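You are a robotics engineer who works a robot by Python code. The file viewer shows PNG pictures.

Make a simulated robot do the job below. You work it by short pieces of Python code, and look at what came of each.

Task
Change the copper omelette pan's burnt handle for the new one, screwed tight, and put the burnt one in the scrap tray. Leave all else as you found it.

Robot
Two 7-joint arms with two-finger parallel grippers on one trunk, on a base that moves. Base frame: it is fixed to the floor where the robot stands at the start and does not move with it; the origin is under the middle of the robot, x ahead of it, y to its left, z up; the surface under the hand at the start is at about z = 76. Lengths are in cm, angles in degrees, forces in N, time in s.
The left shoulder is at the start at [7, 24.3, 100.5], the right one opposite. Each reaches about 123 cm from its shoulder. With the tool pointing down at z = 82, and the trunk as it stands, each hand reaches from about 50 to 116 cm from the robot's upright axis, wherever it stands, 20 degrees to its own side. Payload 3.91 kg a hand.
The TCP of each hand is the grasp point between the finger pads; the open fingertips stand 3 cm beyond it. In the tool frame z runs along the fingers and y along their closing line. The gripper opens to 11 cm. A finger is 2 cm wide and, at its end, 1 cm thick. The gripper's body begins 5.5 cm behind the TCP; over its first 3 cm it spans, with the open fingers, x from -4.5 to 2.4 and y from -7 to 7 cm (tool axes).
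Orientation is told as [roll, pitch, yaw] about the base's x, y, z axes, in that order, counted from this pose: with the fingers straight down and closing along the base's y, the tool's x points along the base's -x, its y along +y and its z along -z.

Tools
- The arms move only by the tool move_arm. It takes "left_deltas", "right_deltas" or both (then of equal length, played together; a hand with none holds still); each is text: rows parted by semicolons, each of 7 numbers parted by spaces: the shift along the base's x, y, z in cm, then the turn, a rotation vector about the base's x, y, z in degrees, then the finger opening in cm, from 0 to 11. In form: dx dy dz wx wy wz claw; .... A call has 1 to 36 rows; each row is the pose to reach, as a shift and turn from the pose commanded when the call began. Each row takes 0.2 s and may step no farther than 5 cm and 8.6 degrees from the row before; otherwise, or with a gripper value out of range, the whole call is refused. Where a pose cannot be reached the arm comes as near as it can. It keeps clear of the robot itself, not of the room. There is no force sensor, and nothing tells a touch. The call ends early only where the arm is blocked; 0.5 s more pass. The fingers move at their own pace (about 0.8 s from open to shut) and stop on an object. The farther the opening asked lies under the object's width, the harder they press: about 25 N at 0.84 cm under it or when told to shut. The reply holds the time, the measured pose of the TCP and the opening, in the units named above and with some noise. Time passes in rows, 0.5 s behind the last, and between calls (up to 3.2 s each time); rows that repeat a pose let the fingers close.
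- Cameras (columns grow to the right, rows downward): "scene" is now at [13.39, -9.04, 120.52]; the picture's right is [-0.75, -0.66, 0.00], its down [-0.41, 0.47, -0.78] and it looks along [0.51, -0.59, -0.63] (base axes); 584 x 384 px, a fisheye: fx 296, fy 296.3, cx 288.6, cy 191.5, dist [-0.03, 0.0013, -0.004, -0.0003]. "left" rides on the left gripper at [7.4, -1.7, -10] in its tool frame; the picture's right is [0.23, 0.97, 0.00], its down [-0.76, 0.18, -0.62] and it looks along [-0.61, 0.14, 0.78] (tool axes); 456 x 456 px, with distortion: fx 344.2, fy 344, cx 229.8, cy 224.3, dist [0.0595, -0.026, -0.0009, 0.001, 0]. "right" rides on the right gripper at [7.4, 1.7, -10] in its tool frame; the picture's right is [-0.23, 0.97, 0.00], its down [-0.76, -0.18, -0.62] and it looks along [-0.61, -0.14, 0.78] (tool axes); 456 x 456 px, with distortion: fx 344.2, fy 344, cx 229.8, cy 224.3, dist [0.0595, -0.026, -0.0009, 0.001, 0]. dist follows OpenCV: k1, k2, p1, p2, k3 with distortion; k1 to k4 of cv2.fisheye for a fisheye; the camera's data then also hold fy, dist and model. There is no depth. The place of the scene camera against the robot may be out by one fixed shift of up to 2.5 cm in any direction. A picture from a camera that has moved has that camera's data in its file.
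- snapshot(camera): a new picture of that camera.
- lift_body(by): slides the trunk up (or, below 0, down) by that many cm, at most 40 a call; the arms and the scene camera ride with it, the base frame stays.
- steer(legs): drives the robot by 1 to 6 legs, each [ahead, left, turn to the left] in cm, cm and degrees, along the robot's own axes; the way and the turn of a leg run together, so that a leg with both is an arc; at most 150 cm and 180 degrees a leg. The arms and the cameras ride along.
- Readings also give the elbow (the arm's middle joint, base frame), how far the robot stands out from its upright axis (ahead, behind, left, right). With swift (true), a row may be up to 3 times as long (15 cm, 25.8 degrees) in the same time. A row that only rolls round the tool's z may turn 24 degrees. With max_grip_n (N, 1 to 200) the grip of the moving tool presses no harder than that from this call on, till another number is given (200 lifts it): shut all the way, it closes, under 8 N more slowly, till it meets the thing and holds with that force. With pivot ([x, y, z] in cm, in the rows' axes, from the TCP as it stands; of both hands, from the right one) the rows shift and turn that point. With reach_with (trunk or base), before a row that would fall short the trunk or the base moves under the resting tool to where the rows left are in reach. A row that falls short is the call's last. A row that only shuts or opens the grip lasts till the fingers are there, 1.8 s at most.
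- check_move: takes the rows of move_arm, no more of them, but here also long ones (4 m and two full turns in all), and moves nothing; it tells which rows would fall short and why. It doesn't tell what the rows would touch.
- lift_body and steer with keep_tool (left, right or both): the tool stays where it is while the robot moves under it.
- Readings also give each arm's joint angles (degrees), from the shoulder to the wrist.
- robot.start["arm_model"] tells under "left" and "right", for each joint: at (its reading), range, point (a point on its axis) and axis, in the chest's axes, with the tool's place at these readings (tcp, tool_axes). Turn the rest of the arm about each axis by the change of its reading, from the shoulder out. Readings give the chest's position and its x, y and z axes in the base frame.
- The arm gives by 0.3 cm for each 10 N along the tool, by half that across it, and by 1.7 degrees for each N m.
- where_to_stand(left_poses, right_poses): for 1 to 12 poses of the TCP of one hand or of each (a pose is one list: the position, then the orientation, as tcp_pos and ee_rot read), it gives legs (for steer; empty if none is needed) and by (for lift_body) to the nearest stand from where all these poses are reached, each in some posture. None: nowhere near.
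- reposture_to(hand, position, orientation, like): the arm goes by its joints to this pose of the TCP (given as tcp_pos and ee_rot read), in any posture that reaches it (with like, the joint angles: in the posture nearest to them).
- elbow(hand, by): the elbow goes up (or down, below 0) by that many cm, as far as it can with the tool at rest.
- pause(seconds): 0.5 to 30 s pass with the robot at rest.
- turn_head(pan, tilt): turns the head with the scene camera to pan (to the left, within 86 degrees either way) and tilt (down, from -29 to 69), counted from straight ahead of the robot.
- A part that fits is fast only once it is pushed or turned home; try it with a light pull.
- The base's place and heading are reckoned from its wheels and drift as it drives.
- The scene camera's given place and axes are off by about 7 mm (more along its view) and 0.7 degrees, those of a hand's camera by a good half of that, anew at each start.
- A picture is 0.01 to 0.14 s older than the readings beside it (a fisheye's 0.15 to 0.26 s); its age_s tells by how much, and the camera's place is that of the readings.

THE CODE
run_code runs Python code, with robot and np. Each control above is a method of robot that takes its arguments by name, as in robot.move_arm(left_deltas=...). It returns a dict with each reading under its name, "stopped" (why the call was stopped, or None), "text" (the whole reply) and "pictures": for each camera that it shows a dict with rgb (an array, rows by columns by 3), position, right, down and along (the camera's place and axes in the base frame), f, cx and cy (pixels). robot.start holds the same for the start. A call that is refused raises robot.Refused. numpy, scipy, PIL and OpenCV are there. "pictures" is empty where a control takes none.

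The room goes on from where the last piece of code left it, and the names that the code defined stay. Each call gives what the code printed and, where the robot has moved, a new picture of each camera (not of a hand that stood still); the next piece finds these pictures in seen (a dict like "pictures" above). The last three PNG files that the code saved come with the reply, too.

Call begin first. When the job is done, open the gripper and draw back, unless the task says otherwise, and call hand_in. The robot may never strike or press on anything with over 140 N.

Request:
begin()

```text
The code runs in /workdir/runs/start0.
clock: 0.0
left_tcp_pos: [81.61, -10.14, 100.22]
left_ee_rot: [-0.1, -0.1, 0.0]
left_opening: 10.99
left_joint angles: [86.4, 10.8, -62.7, 82.0, 81.8, -115.4, 68.5]
left_elbow: [60.84, 31.26, 98.5]
right_tcp_pos: [51.88, -76.33, 87.89]
right_ee_rot: [0.0, 0.1, 0.0]
right_opening: 11.02
right_joint angles: [-15.5, 72.3, 39.7, 106.7, 78.5, -116.2, 5.5]
right_elbow: [5.79, -76.59, 86.2]
trunk travel left (down, up): [-45.0, 49.0]
robot x, y, heading: [-0.09, 0.25, 0.1]
stands out: [87.6, 27.0, 39.9, 85.8]
chest position: [0.86, -0.52, 100.5]
chest axes: [[1.0, 0.0, -0.0081], [0.0, 1.0, 0.0051], [0.0081, -0.0051, 1.0]]
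head pan, tilt: [-48.6, 38.2]
at 0 s; pictures: scene, right, left
```

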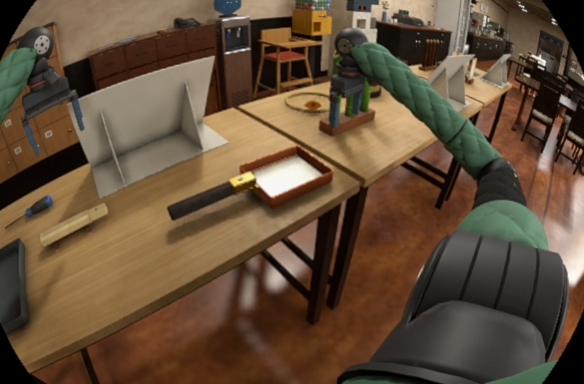

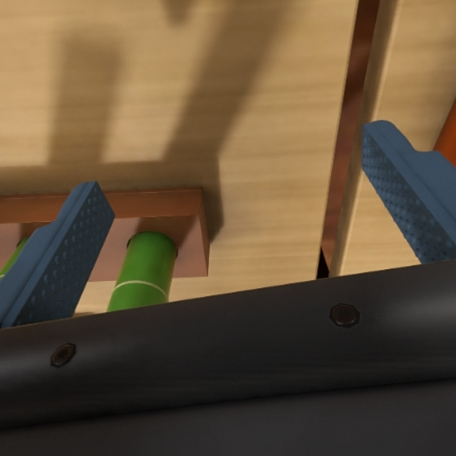

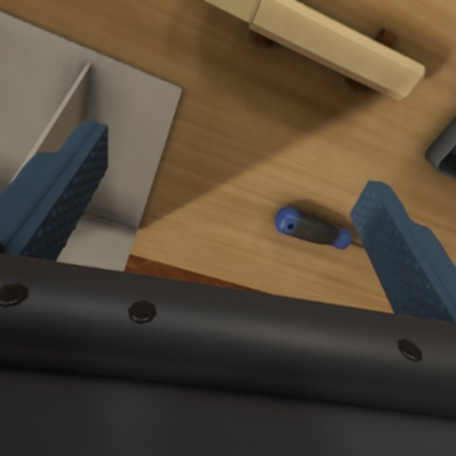

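```python
import json, cv2
from PIL import Image
print(robot.start.keys())
for k,v in robot.start.items():
    if k!='pictures': print(k, v)
for c,p in robot.start['pictures'].items():
    print(c,{k:v for k,v in p.items() if k!='rgb'})
def save(p,name,scale=2,crop=None):
    im=p['rgb'] if isinstance(p,dict) else p
    if crop is not None:
        x0,y0,x1,y1=crop; im=im[y0:y1,x0:x1]
    im=cv2.resize(np.ascontiguousarray(im),None,fx=scale,fy=scale,interpolation=cv2.INTER_CUBIC)
    Image.fromarray(im).save(name)
save(robot.start['pictures']['scene'],'a.png',3,(0,100,380,384))
```

```text
dict_keys(['stopped', 'text', 'clock', 'left_tcp_pos', 'left_ee_rot', 'left_opening', 'left_joint angles', 'left_elbow', 'right_tcp_pos', 'right_ee_rot', 'right_opening', 'right_joint angles', 'right_elbow', 'trunk travel left (down, up)', 'robot x, y, heading', 'stands out', 'chest position', 'chest axes', 'head pan, tilt', 'pictures', 'arm_model'])
stopped None
text clock: 0.0
left_tcp_pos: [81.61, -10.14, 100.22]
left_ee_rot: [-0.1, -0.1, 0.0]
left_opening: 10.99
left_joint angles: [86.4, 10.8, -62.7, 82.0, 81.8, -115.4, 68.5]
left_elbow: [60.84, 31.26, 98.5]
right_tcp_pos: [51.88, -76.33, 87.89]
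right_ee_rot: [0.0, 0.1, 0.0]
right_opening: 11.02
right_joint angles: [-15.5, 72.3, 39.7, 106.7, 78.5, -116.2, 5.5]
right_elbow: [5.79, -76.59, 86.2]
trunk travel left (down, up): [-45.0, 49.0]
robot x, y, heading: [-0.09, 0.25, 0.1]
stands out: [87.6, 27.0, 39.9, 85.8]
chest position: [0.86, -0.52, 100.5]
chest axes: [[1.0, 0.0, -0.0081], [0.0, 1.0, 0.0051], [0.0081, -0.0051, 1.0]]
head pan, tilt: [-48.6, 38.2]
clock 0.0
left_tcp_pos [81.61, -10.14, 100.22]
left_ee_rot [-0.1, -0.1, 0.0]
left_opening 10.99
left_joint angles [86.4, 10.8, -62.7, 82.0, 81.8, -115.4, 68.5]
left_elbow [60.84, 31.26, 98.5]
right_tcp_pos [51.88, -76.33, 87.89]
right_ee_rot [0.0, 0.1, 0.0]
right_opening 11.02
right_joint angles [-15.5, 72.3, 39.7, 106.7, 78.5, -116.2, 5.5]
right_elbow [5.79, -76.59, 86.2]
trunk travel left (down, up) [-45.0, 49.0]
robot x, y, heading [-0.09, 0.25, 0.1]
stands out [87.6, 27.0, 39.9, 85.8]
chest position [0.86, -0.52, 100.5]
chest axes [[1.0, 0.0, -0.0081], [0.0, 1.0, 0.0051], [0.0081, -0.0051, 1.0]]
head pan, tilt [-48.6, 38.2]
arm_model {'left': {'at': [86.38, 10.78, -62.66, 82.02, 81.76, -115.43, 68.46], 'range': [[-66.0, 170.0], [-23.0, 147.0], [-147.0, 147.0], [2.0, 144.0], [-164.0, 164.0], [-115.0, 115.0], [-172.0, 172.0]], 'point': [[6.19, 16.1, 0.04], [6.19, 24.76, 0.0], [22.1, 27.79, -0.9], [59.94, 31.63, -1.3], [68.65, 19.42, 5.33], [79.7, -8.96, 20.32], [79.78, -9.01, 14.83]], 'axis': [[0.0, -1.0, 0.0051], [0.0551, 0.0051, 0.9985], [-0.9809, -0.1868, 0.0551], [0.0368, -0.4557, -0.8894], [-0.3255, 0.836, -0.4418], [-0.9298, -0.3679, -0.0111], [-0.0154, 0.0088, 0.9998]], 'slides': [False, False, False, False, False, False, False], 'tcp': [79.99, -9.13, 1.33], 'tool_axes': [[-0.9999, -0.0008, -0.0154], [-0.0007, 1.0, -0.0088], [0.0154, -0.0088, -0.9998]]},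 'right': {'at': [-15.53, 72.28, 39.68, 106.7, 78.53, -116.25, 5.46], 'range': [[-66.0, 170.0], [-23.0, 147.0], [-147.0, 147.0], [2.0, 144.0], [-164.0, 164.0], [-115.0, 115.0], [-172.0, 172.0]], 'point': [[6.19, -15.07, 0.2], [6.19, -23.73, 0.25], [4.9, -39.21, -4.44], [5.25, -76.04, -13.94], [20.08, -78.2, -7.29], [50.16, -75.15, 8.15], [50.24, -75.21, 2.65]], 'axis': [[0.0, -1.0, 0.0051], [-0.9656, 0.0014, 0.26], [-0.0792, -0.9541, -0.289], [-0.4259, -0.2297, 0.8751], [0.886, 0.09, 0.4548], [0.0949, -0.9954, 0.0121], [0.0152, -0.0107, -0.9998]], 'slides': [False, False, False, False, False, False, False], 'tcp': [50.45, -75.35, -10.85], 'tool_axes': [[-0.9999, 0.0001, -0.0152], [0.0002, 0.9999, -0.0107], [0.0152, -0.0107, -0.9998]]}}
scene {'position': array([ 13.39,  -9.04, 120.52]), 'right': array([-0.7504, -0.661 ,  0.0027]), 'down': array([-0.4149,  0.4678, -0.7804]), 'along': array([ 0.5146, -0.5867, -0.6253]), 'f': 296.0, 'cx': 288.6, 'cy': 191.5, 'fy': 296.3, 'dist': array([-0.03  ,  0.0013, -0.004 , -0.0003]), 'model': 'fisheye', 'age_s': 0.241}
right {'position': array([ 44.55, -74.72,  97.94]), 'right': array([2.275e-01, 9.738e-01, 4.000e-04]), 'down': array([ 0.7621, -0.1782,  0.6225]), 'along': array([ 0.6062, -0.1413, -0.7827]), 'f': 344.2, 'cx': 229.8, 'cy': 224.3, 'fy': 344.0, 'dist': array([ 0.0595, -0.026 , -0.0009,  0.001 ,  0.    ]), 'model': 'radial', 'age_s': 0.022}
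left {'position': array([ 74.28, -11.97, 110.54]), 'right': array([-2.287e-01,  9.735e-01,  2.000e-04]), 'down': array([0.762 , 0.1789, 0.6223]), 'along': array([ 0.6058,  0.1424, -0.7827]), 'f': 344.2, 'cx': 229.8, 'cy': 224.3, 'fy': 344.0, 'dist': array([ 0.0595, -0.026 , -0.0009,  0.001 ,  0.    ]), 'model': 'radial', 'age_s': 0.029}
at 0 s; pictures: a.png
```

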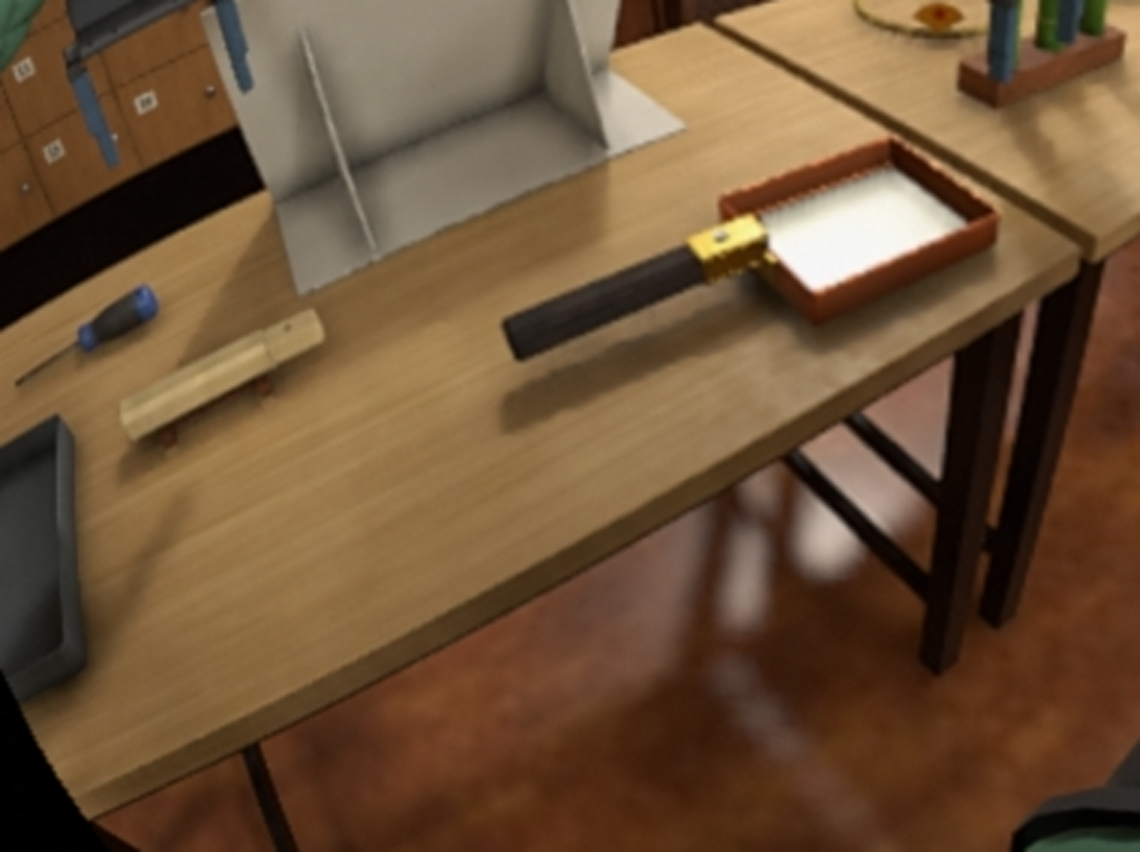

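```python
from scipy.spatial.transform import Rotation as Rot
def camK(p): return np.array([[p['f'],0,p['cx']],[0,p.get('fy',p['f']),p['cy']],[0,0,1.]])
def camR(p): return np.stack([p['right'],p['down'],p['along']],1)
def ray(p,u,v):
    pt=np.array([[[u,v]]],float)
    if p.get('model')=='fisheye': n=cv2.fisheye.undistortPoints(pt,camK(p),np.array(p['dist'],float))[0,0]
    else: n=cv2.undistortPoints(pt,camK(p),np.array(p['dist'],float))[0,0]
    d=camR(p)@np.array([n[0],n[1],1.]); return np.array(p['position'],float),d/np.linalg.norm(d)
def onz(p,u,v,z):
    o,d=ray(p,u,v); return o+d*(z-o[2])/d[2]
def proj(p,X):
    X=np.atleast_2d(np.array(X,float)); c=(X-p['position'])@camR(p)
    if p.get('model')=='fisheye': r=cv2.fisheye.projectPoints(c[None],np.zeros(3),np.zeros(3),camK(p),np.array(p['dist'],float))[0][0]
    else: r=cv2.projectPoints(c,np.zeros(3),np.zeros(3),camK(p),np.array(p['dist'],float))[0][:,0]
    return r if len(r)>1 else r[0]
def tri(obs):
    A=np.zeros((3,3));b=np.zeros(3);rs=[]
    for p,u,v in obs:
        o,d=ray(p,u,v);M=np.eye(3)-np.outer(d,d);A+=M;b+=M@o;rs.append((o,M))
    X=np.linalg.solve(A,b)
    return X,[round(float(np.linalg.norm(M@(X-o))),2) for o,M in rs]
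np.set_printoptions(precision=2,suppress=True)
S0=robot.start['pictures']['scene'];L0=robot.start['pictures']['left'];R0=robot.start['pictures']['right']
for n,(u,v,z) in dict(screw=(240.5,179,83),hend=(171,213,84),panc1=(272,207,76),panc2=(332,182,76),newh_end=(43,240,79),newh_tip=(105,209,79),sd_end=(51,199,77),sd_tip=(6,227,76.5),tcorner=(360,184,76),tedge=(30,370,76),standc=(100,197,76),standc2=(228,142,76)).items():
    print(n,onz(S0,u,v,z))
r=robot.turn_head(pan=-10,tilt=42)
print(r['text'])
S1=robot.snapshot(camera='scene')['pictures']['scene']
save(S1,'a.png',2)
```

```text
screw [ 54.9  -40.58  83.  ]
hend [ 55.92 -23.46  84.  ]
panc1 [ 49.14 -44.12  76.  ]
panc2 [ 44.35 -60.97  76.  ]
newh_end [79.63  5.51 79.  ]
newh_tip [ 76.24 -13.54  79.  ]
sd_end [100.14   0.1   77.  ]
sd_tip [102.73  19.91  76.5 ]
tcorner [ 38.46 -65.15  76.  ]
tedge [50.96 21.43 76.  ]
standc [ 87.34 -14.48  76.  ]
standc2 [ 80.65 -56.81  76.  ]
clock: 1.4
left_tcp_pos: [81.63, -10.13, 100.2]
left_ee_rot: [0.0, 0.0, 0.0]
left_opening: 10.99
left_joint angles: [86.4, 10.8, -62.7, 82.0, 81.8, -115.5, 68.4]
left_elbow: [60.84, 31.26, 98.5]
right_tcp_pos: [51.88, -76.31, 87.88]
right_ee_rot: [0.0, 0.1, 0.0]
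right_opening: 11.02
right_joint angles: [-15.5, 72.3, 39.6, 106.7, 78.6, -116.3, 5.5]
right_elbow: [5.79, -76.59, 86.2]
trunk travel left (down, up): [-45.0, 49.0]
robot x, y, heading: [-0.09, 0.25, 0.1]
stands out: [87.7, 27.0, 39.9, 85.8]
chest position: [0.86, -0.52, 100.5]
chest axes: [[1.0, 0.0, -0.0081], [0.0, 1.0, 0.0051], [0.0081, -0.0051, 1.0]]
head pan, tilt: [-9.9, 42.0]
at 1 s; pictures: scene, a.png
```

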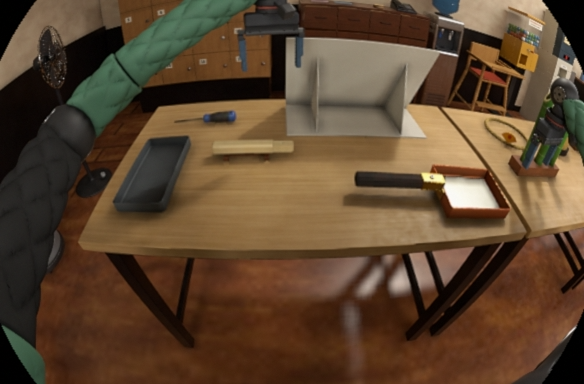

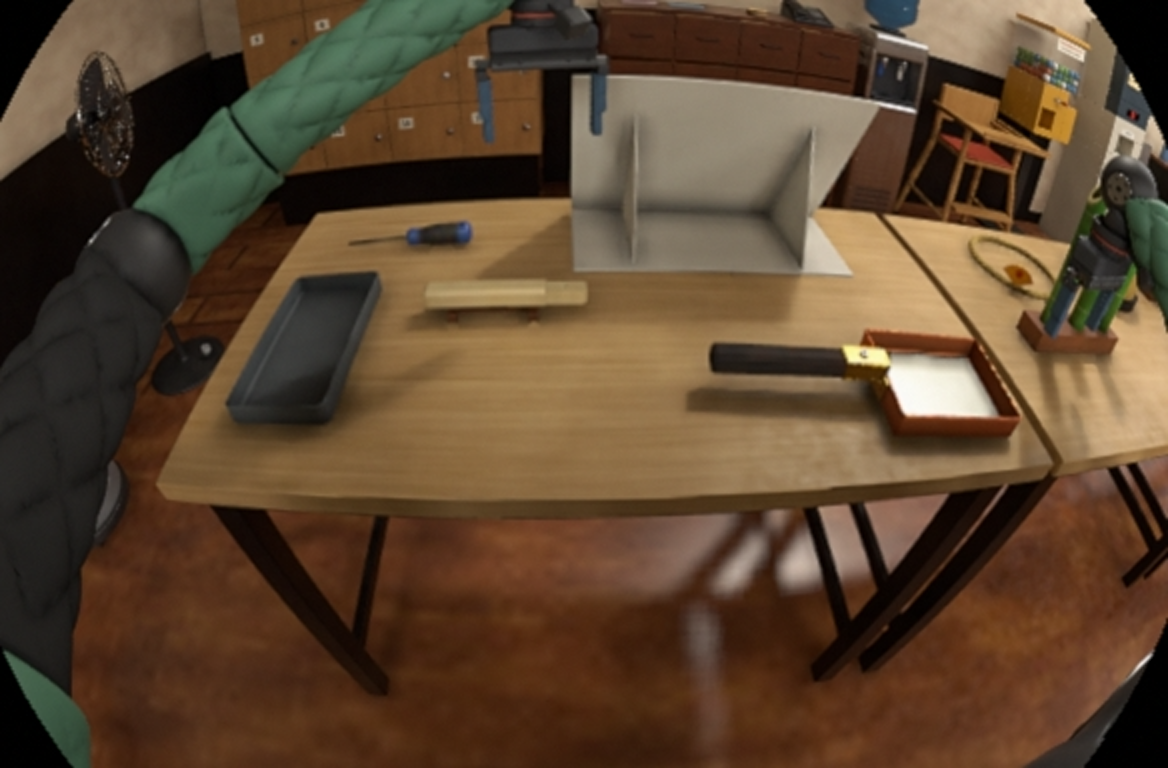

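```python
RD=np.diag([-1.,1,-1])
def R_of(rpy): return Rot.from_euler('xyz',rpy,degrees=True).as_matrix()@RD
def rpy_of(R): return Rot.from_matrix(R@RD).as_euler('xyz',degrees=True)
def rv(v): return Rot.from_rotvec(np.array(v,float),degrees=True).as_matrix()
last=dict(robot.start); last.update(r)
CMD={h:dict(p=np.array(last[h+'_tcp_pos'],float),R=R_of(last[h+'_ee_rot']),g=11.0) for h in('left','right')}
def meas(h,rr=None):
    rr=rr or last
    return np.array(rr[h+'_tcp_pos'],float),R_of(rr[h+'_ee_rot'])
def sync(h):
    CMD[h]['p'],CMD[h]['R']=meas(h)
def show(r,hs=('left','right')):
    print('t',r['clock'],'stopped:',r['stopped'])
    for h in hs: print(' ',h,r[h+'_tcp_pos'],r[h+'_ee_rot'],'open',r[h+'_opening'],'q',r[h+'_joint angles'],'elb',r[h+'_elbow'])
def interp(p0,R0,g0,p1,R1,g1,ds=3.0,da=7.0,n=None):
    w=Rot.from_matrix(R1@R0.T).as_rotvec(degrees=True)
    if n is None: n=max(1,int(np.ceil(np.linalg.norm(p1-p0)/ds-1e-6)),int(np.ceil(np.linalg.norm(w)/da-1e-6)))
    return [(p0+(p1-p0)*i/n,rv(w*i/n)@R0,g1) for i in range(1,n+1)]
def rows_txt(h,poses):
    c=CMD[h];out=[]
    for p,R,g in poses:
        w=Rot.from_matrix(R@c['R'].T).as_rotvec(degrees=True);d=p-c['p']
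        out.append(' '.join('%.3f'%x for x in (*d,*w,g)))
    return '; '.join(out)
PICS={}
def play(paths,quiet=False,**kw):
    global last
    n=max(len(v) for v in paths.values())
    paths={h:v+[v[-1]]*(n-len(v)) for h,v in paths.items()}
    for i in range(0,n,36):
        args={h+'_deltas':rows_txt(h,v[i:i+36]) for h,v in paths.items()}
        r=robot.move_arm(**args,**kw); last=r; PICS.update(r['pictures'])
        for h,v in paths.items():
            p,R,g=v[i:i+36][-1]; CMD[h]=dict(p=np.array(p),R=np.array(R),g=g)
        if r['stopped']:
            print('STOPPED',r['text'])
            for h in paths: sync(h)
            return r
    if not quiet: show(r,list(paths))
    return r
def path(h,wps,ds=3.0,da=7.0):
    c=CMD[h];p,R,g=c['p'],c['R'],c['g'];out=[]
    for w in wps:
        p1=np.array(w[0],float) if w[0] is not None else p
        R1=R if len(w)<2 or w[1] is None else (R_of(w[1]) if np.ndim(w[1])==1 else np.array(w[1]))
        g1=g if len(w)<3 or w[2] is None else w[2]
        out+=interp(p,R,g,p1,R1,g1,ds,da);p,R,g=p1,R1,g1
    return out
def go(h,*wps,ds=3.0,da=7.0,**kw): return play({h:path(h,wps,ds,da)},**kw)
def check(h,*wps):
    ps=path(h,wps,10,25)
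    r=robot.check_move(**{h+'_deltas':rows_txt(h,ps)}); print(r['text']); return r
def snap(c):
    p=robot.snapshot(camera=c)['pictures'][c]; PICS[c]=p; return p
print('rack',onz(R0,207,275,79),onz(R0,203,188,76),onz(R0,150,245,79))
for n,(u,v,z) in dict(tl=(80,243,76),tr=(526,232,76),bl=(158,107,76),br=(440,107,76),tray1=(114,205,79),tray2=(164,205,79),tray3=(190,136,79),tray4=(150,138,79),st1=(287,135,76),st2=(425,137,76),st3=(287,105,76),sdend=(236,116,77.5),sdtip=(175,122,76.3),nh1=(213,147,79),nh2=(293,147,79),screw=(432,177,83),bh=(356,178,84)).items():
    print(n,onz(S1,u,v,z))
print(tri([(S0,51,199),(L0,277,219)]),tri([(S1,287,135),(L0,182,88)]))
```

```text
rack [ 63.83 -81.08  79.  ] [ 57.69 -79.85  76.  ] [ 59.78 -84.3   79.  ]
tl [55.3  38.07 76.  ]
tr [ 39.1  -65.25  76.  ]
bl [118.78  29.62  76.  ]
br [101.41 -77.1   76.  ]
tray1 [63.07 29.08 79.  ]
tray2 [61.07 16.2  79.  ]
tray3 [87.71 12.84 79.  ]
tray4 [90.19 25.44 79.  ]
st1 [ 87.08 -14.21  76.  ]
st2 [ 80.9  -56.34  76.  ]
st3 [106.44 -17.52  76.  ]
sdend [99.06 -0.28 77.5 ]
sdtip [103.11  20.18  76.3 ]
nh1 [80.48  6.01 79.  ]
nh2 [ 76.39 -13.91  79.  ]
screw [ 55.38 -40.28  83.  ]
bh [ 56.69 -22.53  84.  ]
(array([97.33, -0.5 , 78.26]), [0.33, 0.33]) (array([ 85.31, -13.95,  77.1 ]), [0.03, 0.03])
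at 1 s; pictures: none, as the robot has not moved
```

```python
r=robot.lift_body(by=18); last=r; show(r); sync('left'); sync('right')
for h in CMD: CMD[h]['R']=R_of([0,0,0])
check('right',([50,-42,105],[0,0,-10]),([52,-42,95],))
```

```text
t 4.1 stopped: None
  left [81.6, -10.16, 118.13] [0.0, 0.0, 0.0] open 10.99 q [86.4, 10.9, -62.6, 82.2, 81.9, -115.6, 68.6] elb [61.03, 31.13, 116.65]
  right [51.89, -76.32, 105.77] [0.0, 0.1, 0.0] open 11.02 q [-15.7, 72.2, 40.0, 106.9, 78.6, -116.5, 5.6] elb [5.77, -76.45, 103.73]
every row is in reach
at 4 s; pictures: scene, right, left
```

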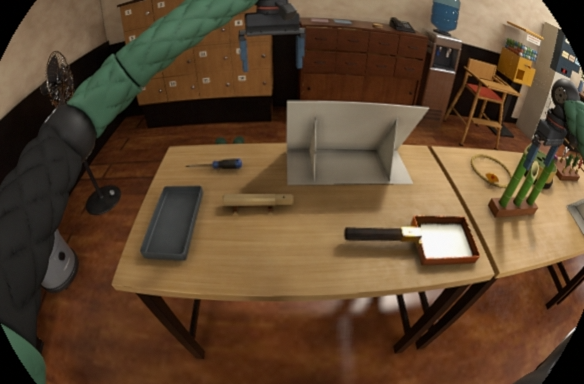

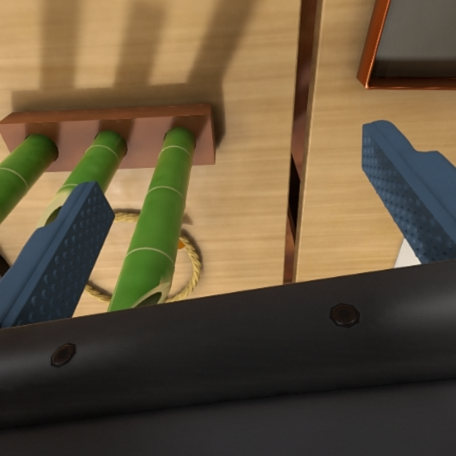

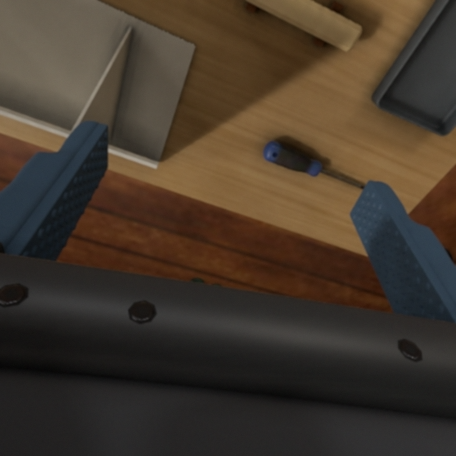

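```python
S2=seen['scene'];L2=seen['left'];R2=seen['right']
r=go('right',([50,-43,105],[0,0,-10]),([51,-42,94],))
R3=snap('right'); save(R3,'a.png',2)
```

```text
t 8.4 stopped: None
  right [50.75, -41.71, 94.34] [0.0, 0.0, -10.0] open 11.02 q [-37.7, 100.7, 27.7, 135.8, 87.7, -76.5, 62.0] elb [16.53, -77.19, 125.86]
at 8 s; pictures: scene, right, a.png
```

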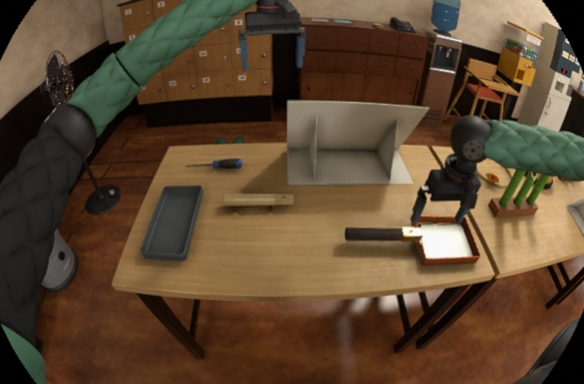

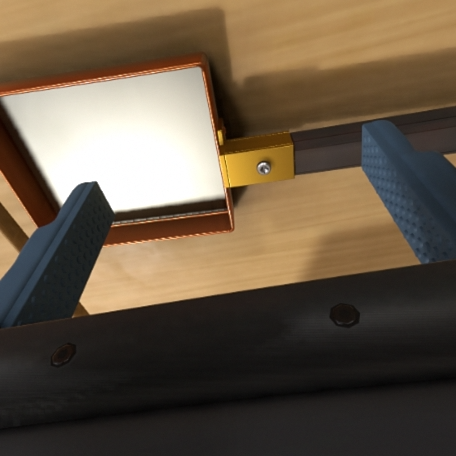

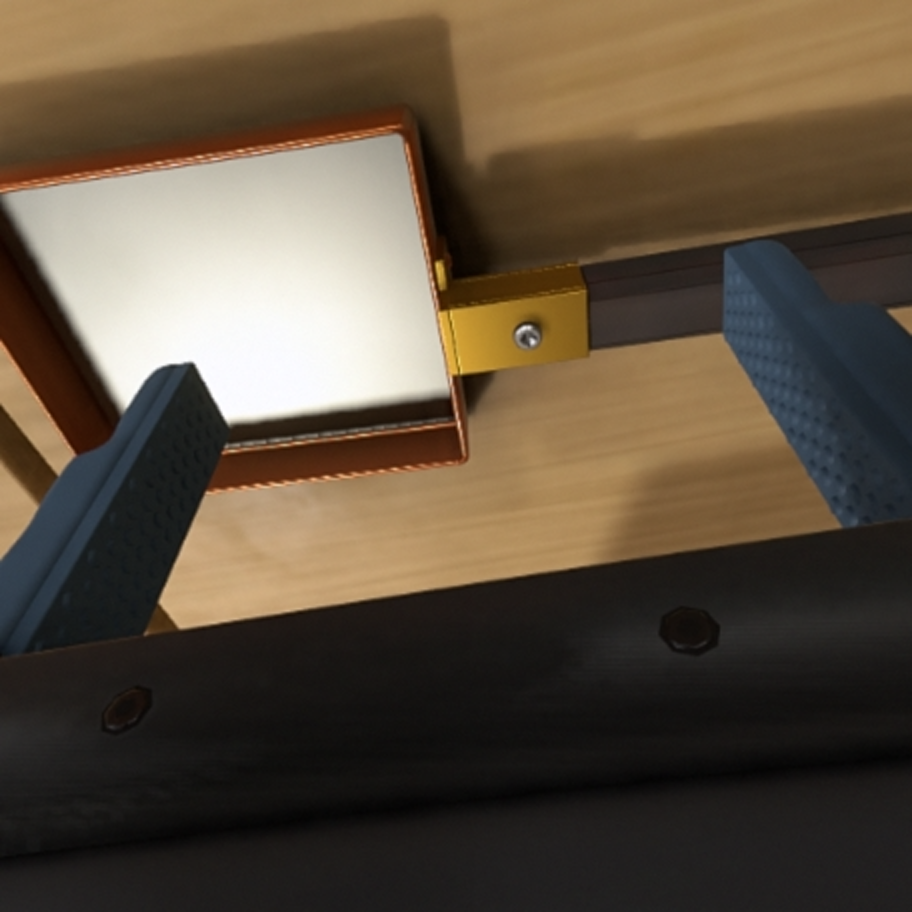

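```python
r=robot.pause(seconds=0.5); last=r; show(r,['right'])
r=go('right',([55,-34,92],[0,0,-10]))
R4=snap('right'); save(R4,'a.png',2)
r=go('right',([55,-45,92],[0,0,-10]))
R5=snap('right'); save(R5,'b.png',2)
save(R3,'c.png',8,(215,120,310,200))
```

```text
t 8.9 stopped: None
  right [50.76, -41.72, 94.32] [0.0, 0.1, -10.0] open 11.02 q [-37.8, 100.7, 27.7, 135.8, 87.7, -76.5, 62.0] elb [16.53, -77.19, 125.86]
t 10.3 stopped: None
  right [54.87, -33.82, 92.34] [-0.1, 0.1, -10.1] open 11.02 q [-48.9, 117.8, 33.0, 133.4, 89.7, -63.9, 72.2] elb [29.21, -71.22, 134.09]
t 11.4 stopped: None
  right [54.92, -44.96, 92.46] [0.2, -0.1, -9.8] open 11.02 q [-41.2, 102.7, 27.9, 129.3, 88.1, -72.9, 56.9] elb [18.25, -76.59, 126.47]
at 11 s; pictures: scene, right, a.png, b.png, c.png
```

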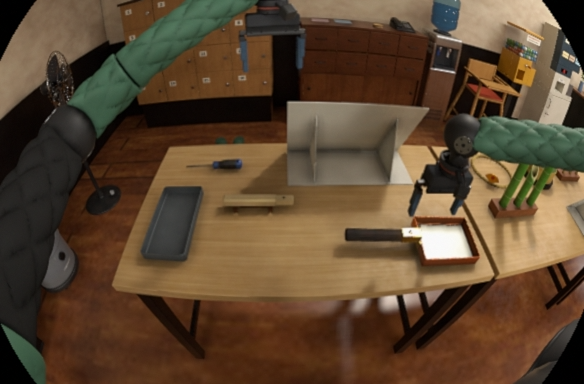

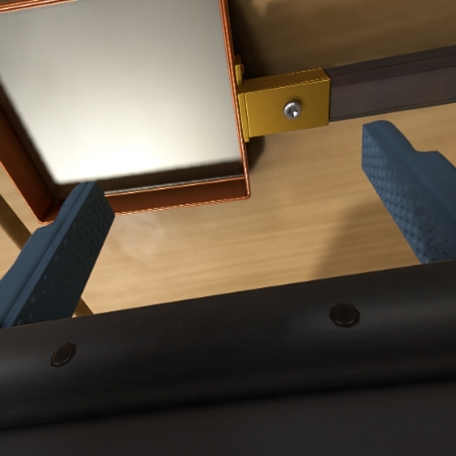

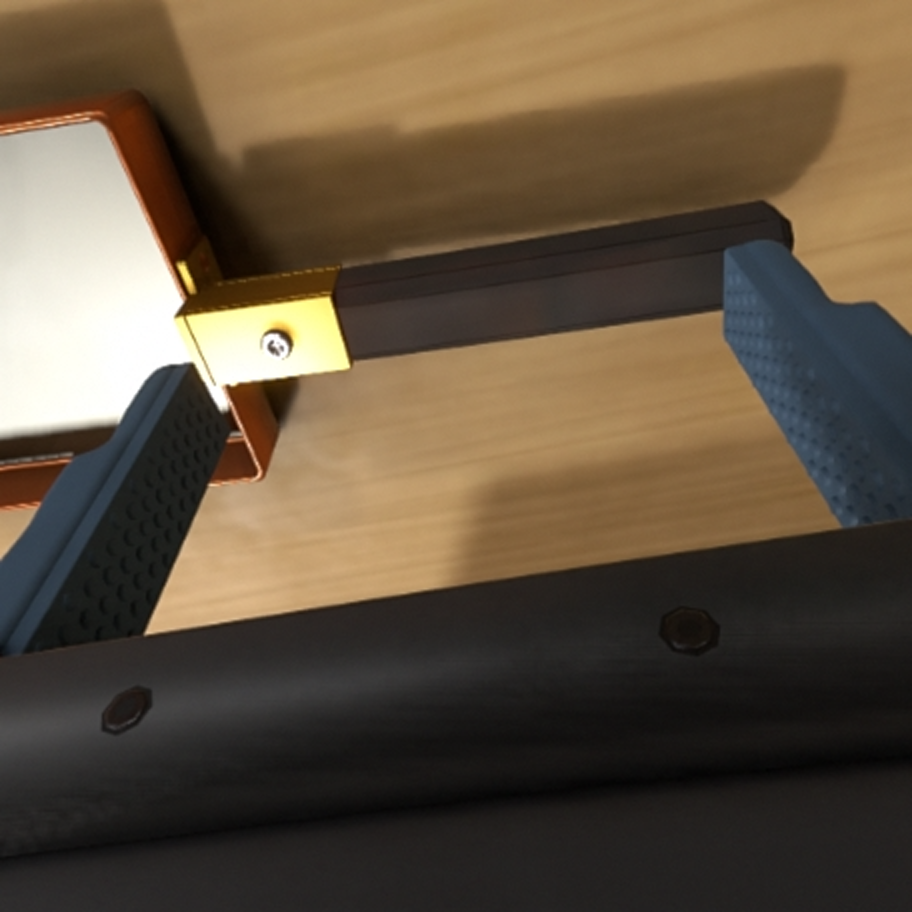

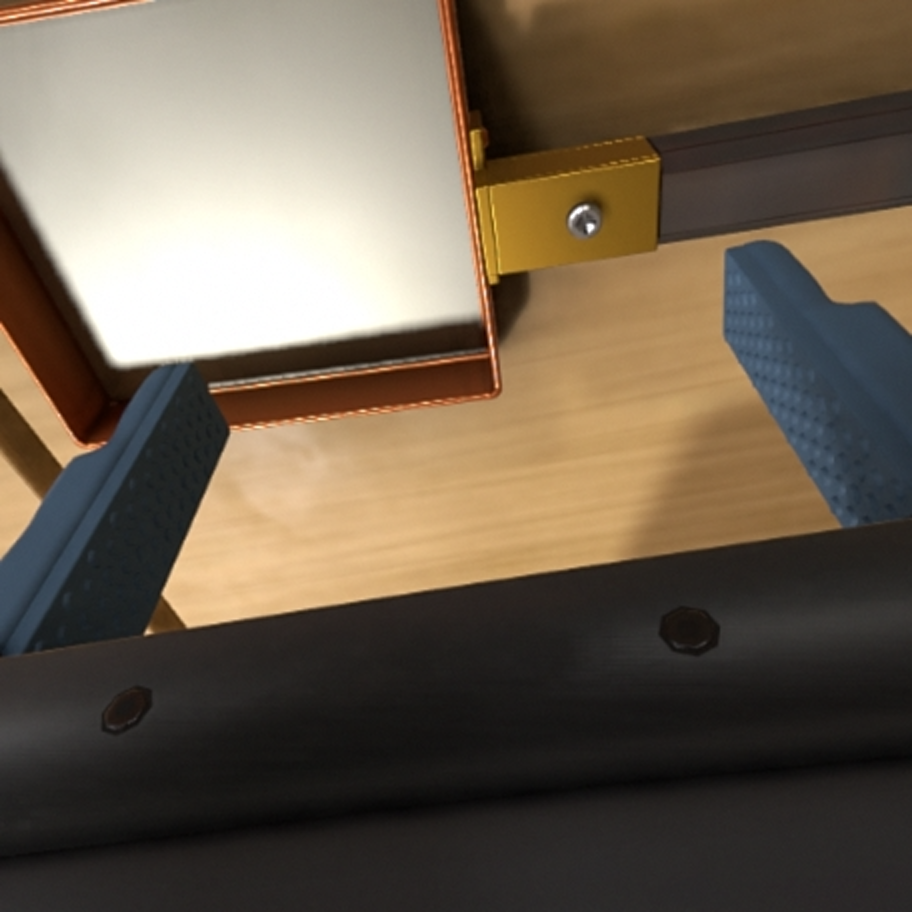

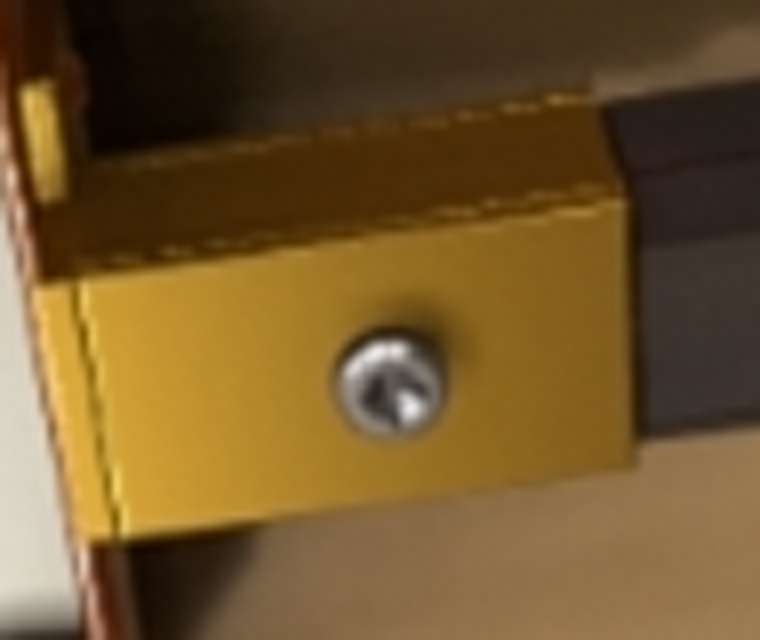

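```python
def grid(p,name,crop,scale=8,step=10,marks=None):
    x0,y0,x1,y1=crop
    im=p['rgb'] if isinstance(p,dict) else p
    im=cv2.resize(np.ascontiguousarray(im[y0:y1,x0:x1]),None,fx=scale,fy=scale,interpolation=cv2.INTER_CUBIC)
    for x in range((x0+step-1)//step*step,x1,step):
        X=int((x-x0+.5)*scale); cv2.line(im,(X,0),(X,10),(0,255,0),1); cv2.putText(im,str(x),(X-12,22),0,0.4,(0,255,0),1)
        for y in range((y0+step-1)//step*step,y1,step):
            cv2.circle(im,(X,int((y-y0+.5)*scale)),1,(0,255,0),-1)
    for y in range((y0+step-1)//step*step,y1,step):
        Y=int((y-y0+.5)*scale); cv2.line(im,(0,Y),(10,Y),(0,255,0),1); cv2.putText(im,str(y),(12,Y+4),0,0.4,(0,255,0),1)
    if marks is not None:
        for u,v in np.atleast_2d(marks):
            cv2.drawMarker(im,(int(round((u-x0+.5)*scale)),int(round((v-y0+.5)*scale))),(255,0,255),cv2.MARKER_CROSS,9,1)
    Image.fromarray(im).save(name)
grid(R4,'a.png',(80,120,190,205))
grid(R5,'b.png',(230,55,340,150))
grid(R3,'c.png',(210,120,310,200))
```

```text
at 11 s; pictures: a.png, b.png, c.png
```

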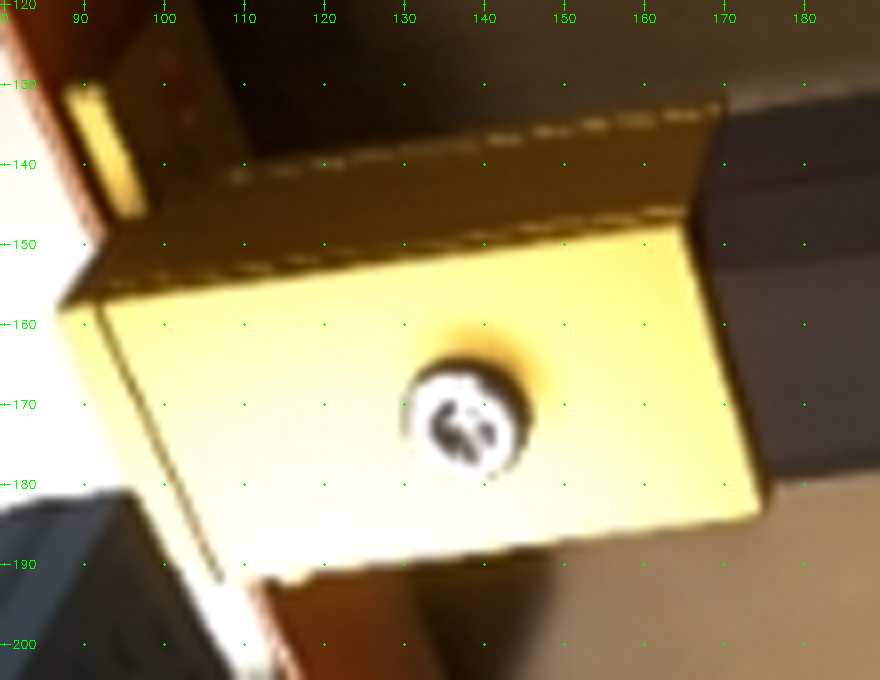

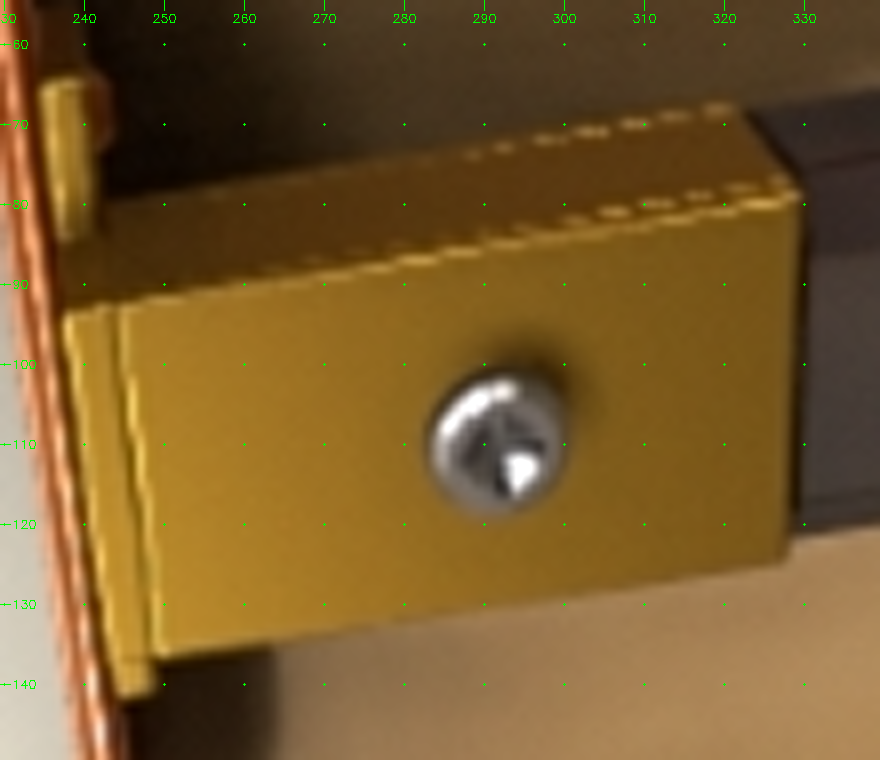

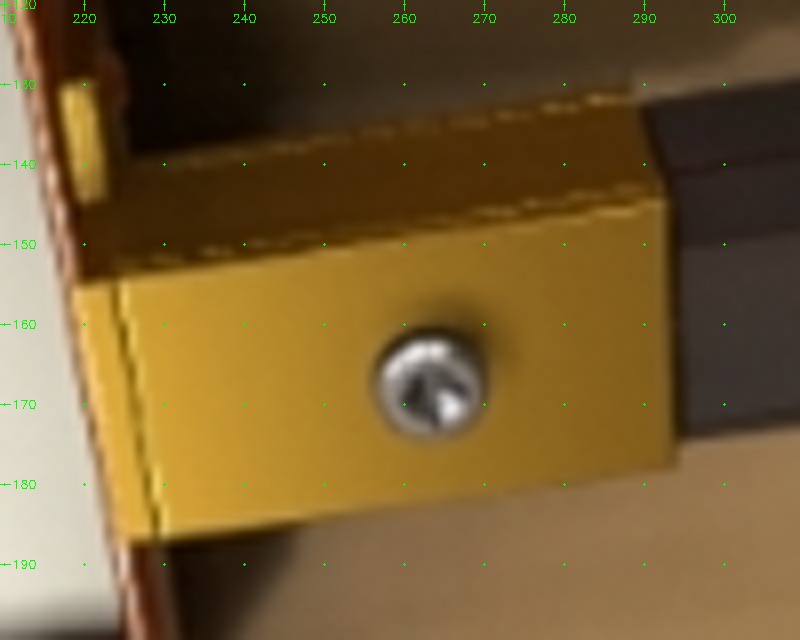

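```python
pts=dict(
 screw=[(R3,263.3,168.3),(R4,137.3,172.8),(R5,291.8,110.8)],
 mouth_near=[(R3,292.8,144.5),(R4,165.3,147.3),(R5,329.5,79)],
 mouth_far=[(R3,294,177.7),(R4,175.3,183.5),(R5,328.3,124.5)],
 back_near=[(R3,223.7,154.5),(R4,91.7,157.5),(R5,244,92.5)],
 back_far=[(R3,229.5,186.5),(R4,107.2,192.3),(R5,248.5,137)],
 mouth_low=[(R3,288.3,130.5),(R4,170,132),(R5,321.5,67)],
 panfar=[(R3,233,231),(R4,130.5,240),(R5,249.5,197)],
)
P={}
for k,o in pts.items():
    P[k],e=tri(o);print(k,P[k],e)
a=(P['mouth_near']+P['mouth_far']-P['back_near']-P['back_far'])/2;b=(P['mouth_far']+P['back_far']-P['mouth_near']-P['back_near'])/2
print(a,np.linalg.norm(a),np.degrees(np.arcsin(a[2]/np.linalg.norm(a))),np.degrees(np.arctan2(a[1],a[0])),b,np.linalg.norm(b))
r=go('left',([88,6,110],[0,0,-10]),([93,6,92],))
L3=snap('left'); save(L3,'a.png',2)
r=go('left',([99,2,90],))
L4=snap('left'); save(L4,'b.png',2)
r=go('left',([99,12,90],))
L5=snap('left'); save(L5,'c.png',2)
```

```text
screw [ 56.52 -41.53  81.54] [0.01, 0.06, 0.05]
mouth_near [ 55.78 -38.97  81.08] [0.01, 0.06, 0.05]
mouth_far [ 58.43 -39.67  81.23] [0.01, 0.03, 0.04]
back_near [ 54.44 -43.85  81.27] [0.01, 0.05, 0.04]
back_far [ 57.18 -44.58  81.24] [0.03, 0.05, 0.06]
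mouth_low [ 55.73 -38.96  78.73] [0.02, 0.06, 0.05]
panfar [ 62.5  -46.47  79.97] [0.03, 0.03, 0.02]
[ 1.29  4.9  -0.1 ] 5.064095721580728 -1.1368518679222113 75.22048319690302 [ 2.69 -0.71  0.06] 2.7860189084320672
t 15.3 stopped: None
  left [93.03, 5.9, 92.29] [0.2, 0.3, -9.9] open 10.99 q [83.2, 23.7, -85.7, 74.9, 83.2, -89.7, 41.1] elb [57.63, 42.47, 112.71]
t 16.4 stopped: None
  left [98.9, 2.03, 90.32] [0.2, 0.4, -9.8] open 10.99 q [82.5, 14.9, -85.2, 59.6, 82.1, -88.7, 34.6] elb [59.51, 34.34, 112.04]
t 17.6 stopped: None
  left [98.92, 11.94, 90.19] [0.2, 0.2, -9.9] open 10.99 q [82.4, 23.1, -84.8, 64.2, 82.4, -88.6, 31.0] elb [57.83, 42.19, 111.59]
at 18 s; pictures: scene, left, a.png, b.png, c.png
```

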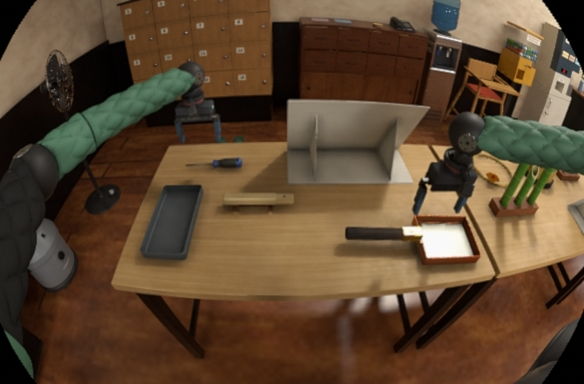

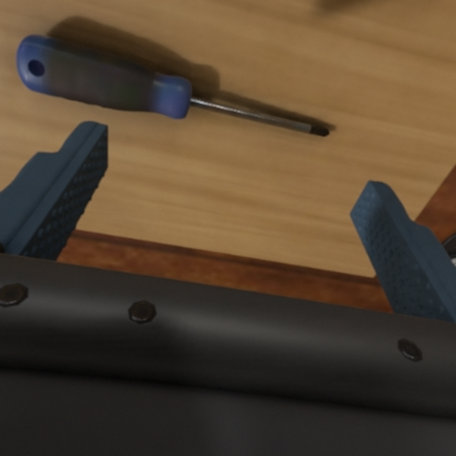

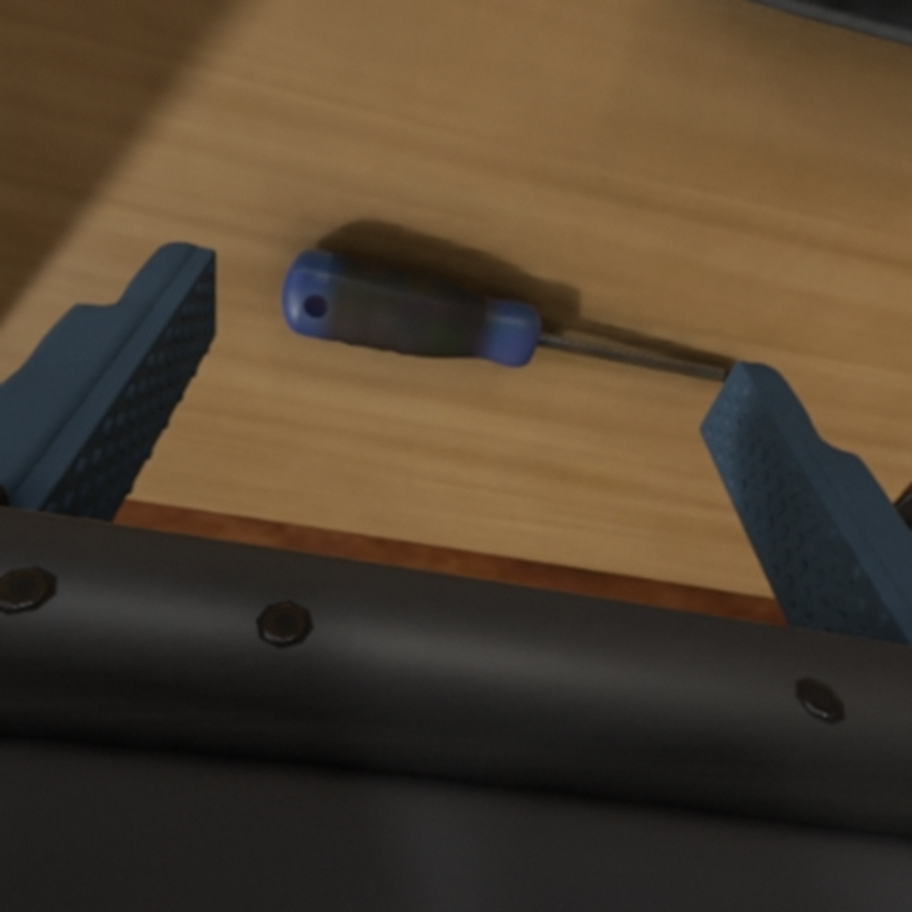

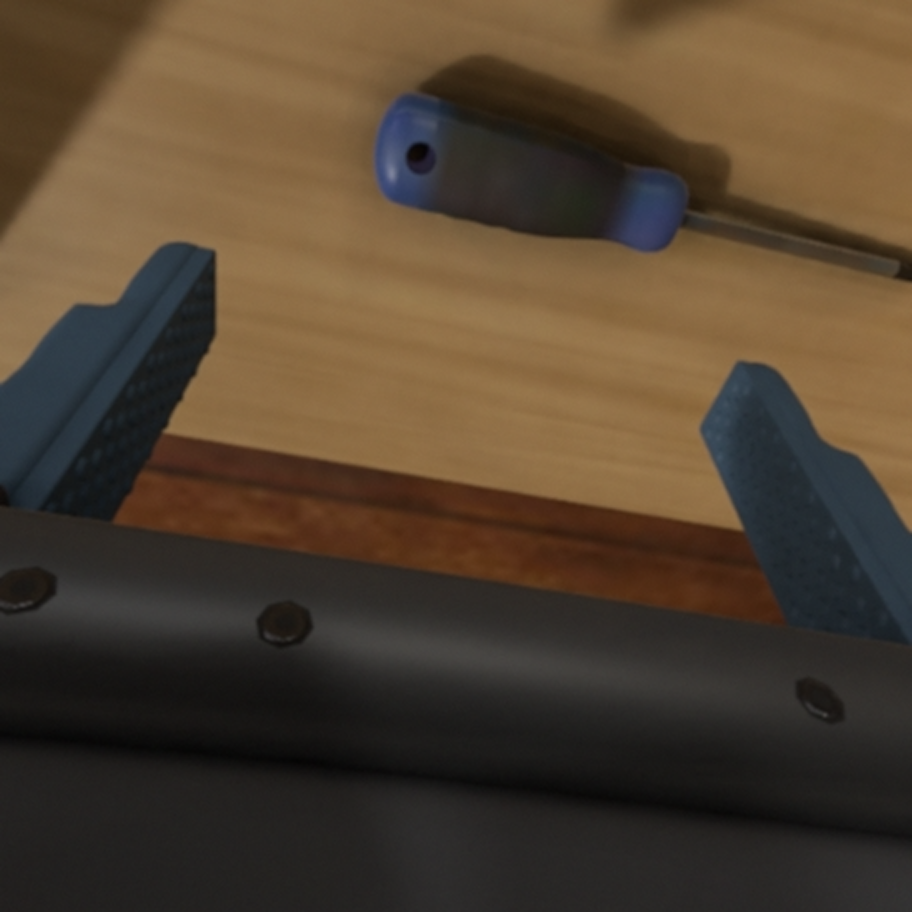

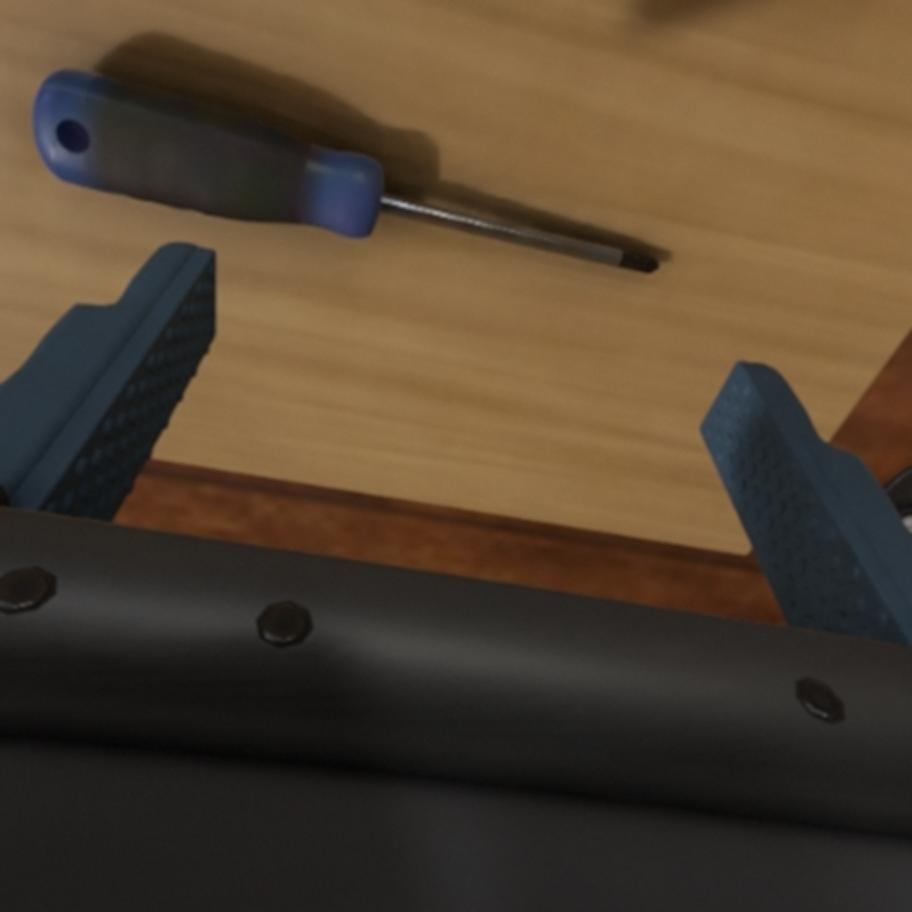

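```python
pts=dict(
 sd_hole=[(L3,157.7,152.7),(L4,210,78.5),(L5,36,67.5)],
 sd_neck=[(L3,269.5,169.5),(L4,342,109.5),(L5,190.5,101)],
 sd_black=[(L4,449,135),(L5,310.5,129.3)],
)
for k,o in pts.items():
    P[k],e=tri(o);print(k,P[k],e)
print('tip',onz(L5,329,133,P['sd_black'][2]),'end',onz(L5,17,61,77.5),onz(L4,188,75,77.5))
print('dia',onz(L4,205,47,77.5),onz(L4,200,102,77.5))
r=go('left',([78,2,92],))
L6=snap('left'); save(L6,'a.png',2)
r=go('left',([76,-9,92],))
L7=snap('left'); save(L7,'b.png',2)
r=go('left',([70,-5,90],))
L8=snap('left'); save(L8,'c.png',2)
```

```text
sd_hole [97.46  0.78 79.06] [0.05, 0.04, 0.03]
sd_neck [99.23  9.42 77.76] [0.12, 0.12, 0.06]
sd_black [101.04  17.73  77.03] [0.02, 0.02]
tip [101.22  19.09  77.03] end [97.61 -1.06 77.5 ] [97.81 -0.66 77.5 ]
dia [96.18  0.38 77.5 ] [99.44  0.09 77.5 ]
t 19.6 stopped: None
  left [77.83, 2.04, 92.59] [0.3, 0.2, -9.8] open 10.99 q [81.5, 29.3, -85.6, 98.4, 82.2, -91.2, 58.9] elb [55.38, 47.67, 111.14]
t 20.9 stopped: None
  left [76.13, -8.93, 92.51] [0.3, 0.3, -9.8] open 10.99 q [81.2, 19.3, -85.5, 94.7, 81.4, -92.2, 65.1] elb [58.6, 38.69, 110.69]
t 21.9 stopped: None
  left [70.11, -4.99, 90.43] [0.2, 0.2, -9.9] open 10.99 q [79.6, 25.1, -86.6, 105.3, 80.2, -91.4, 70.0] elb [56.79, 43.88, 109.47]
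at 22 s; pictures: scene, left, a.png, b.png, c.png
```

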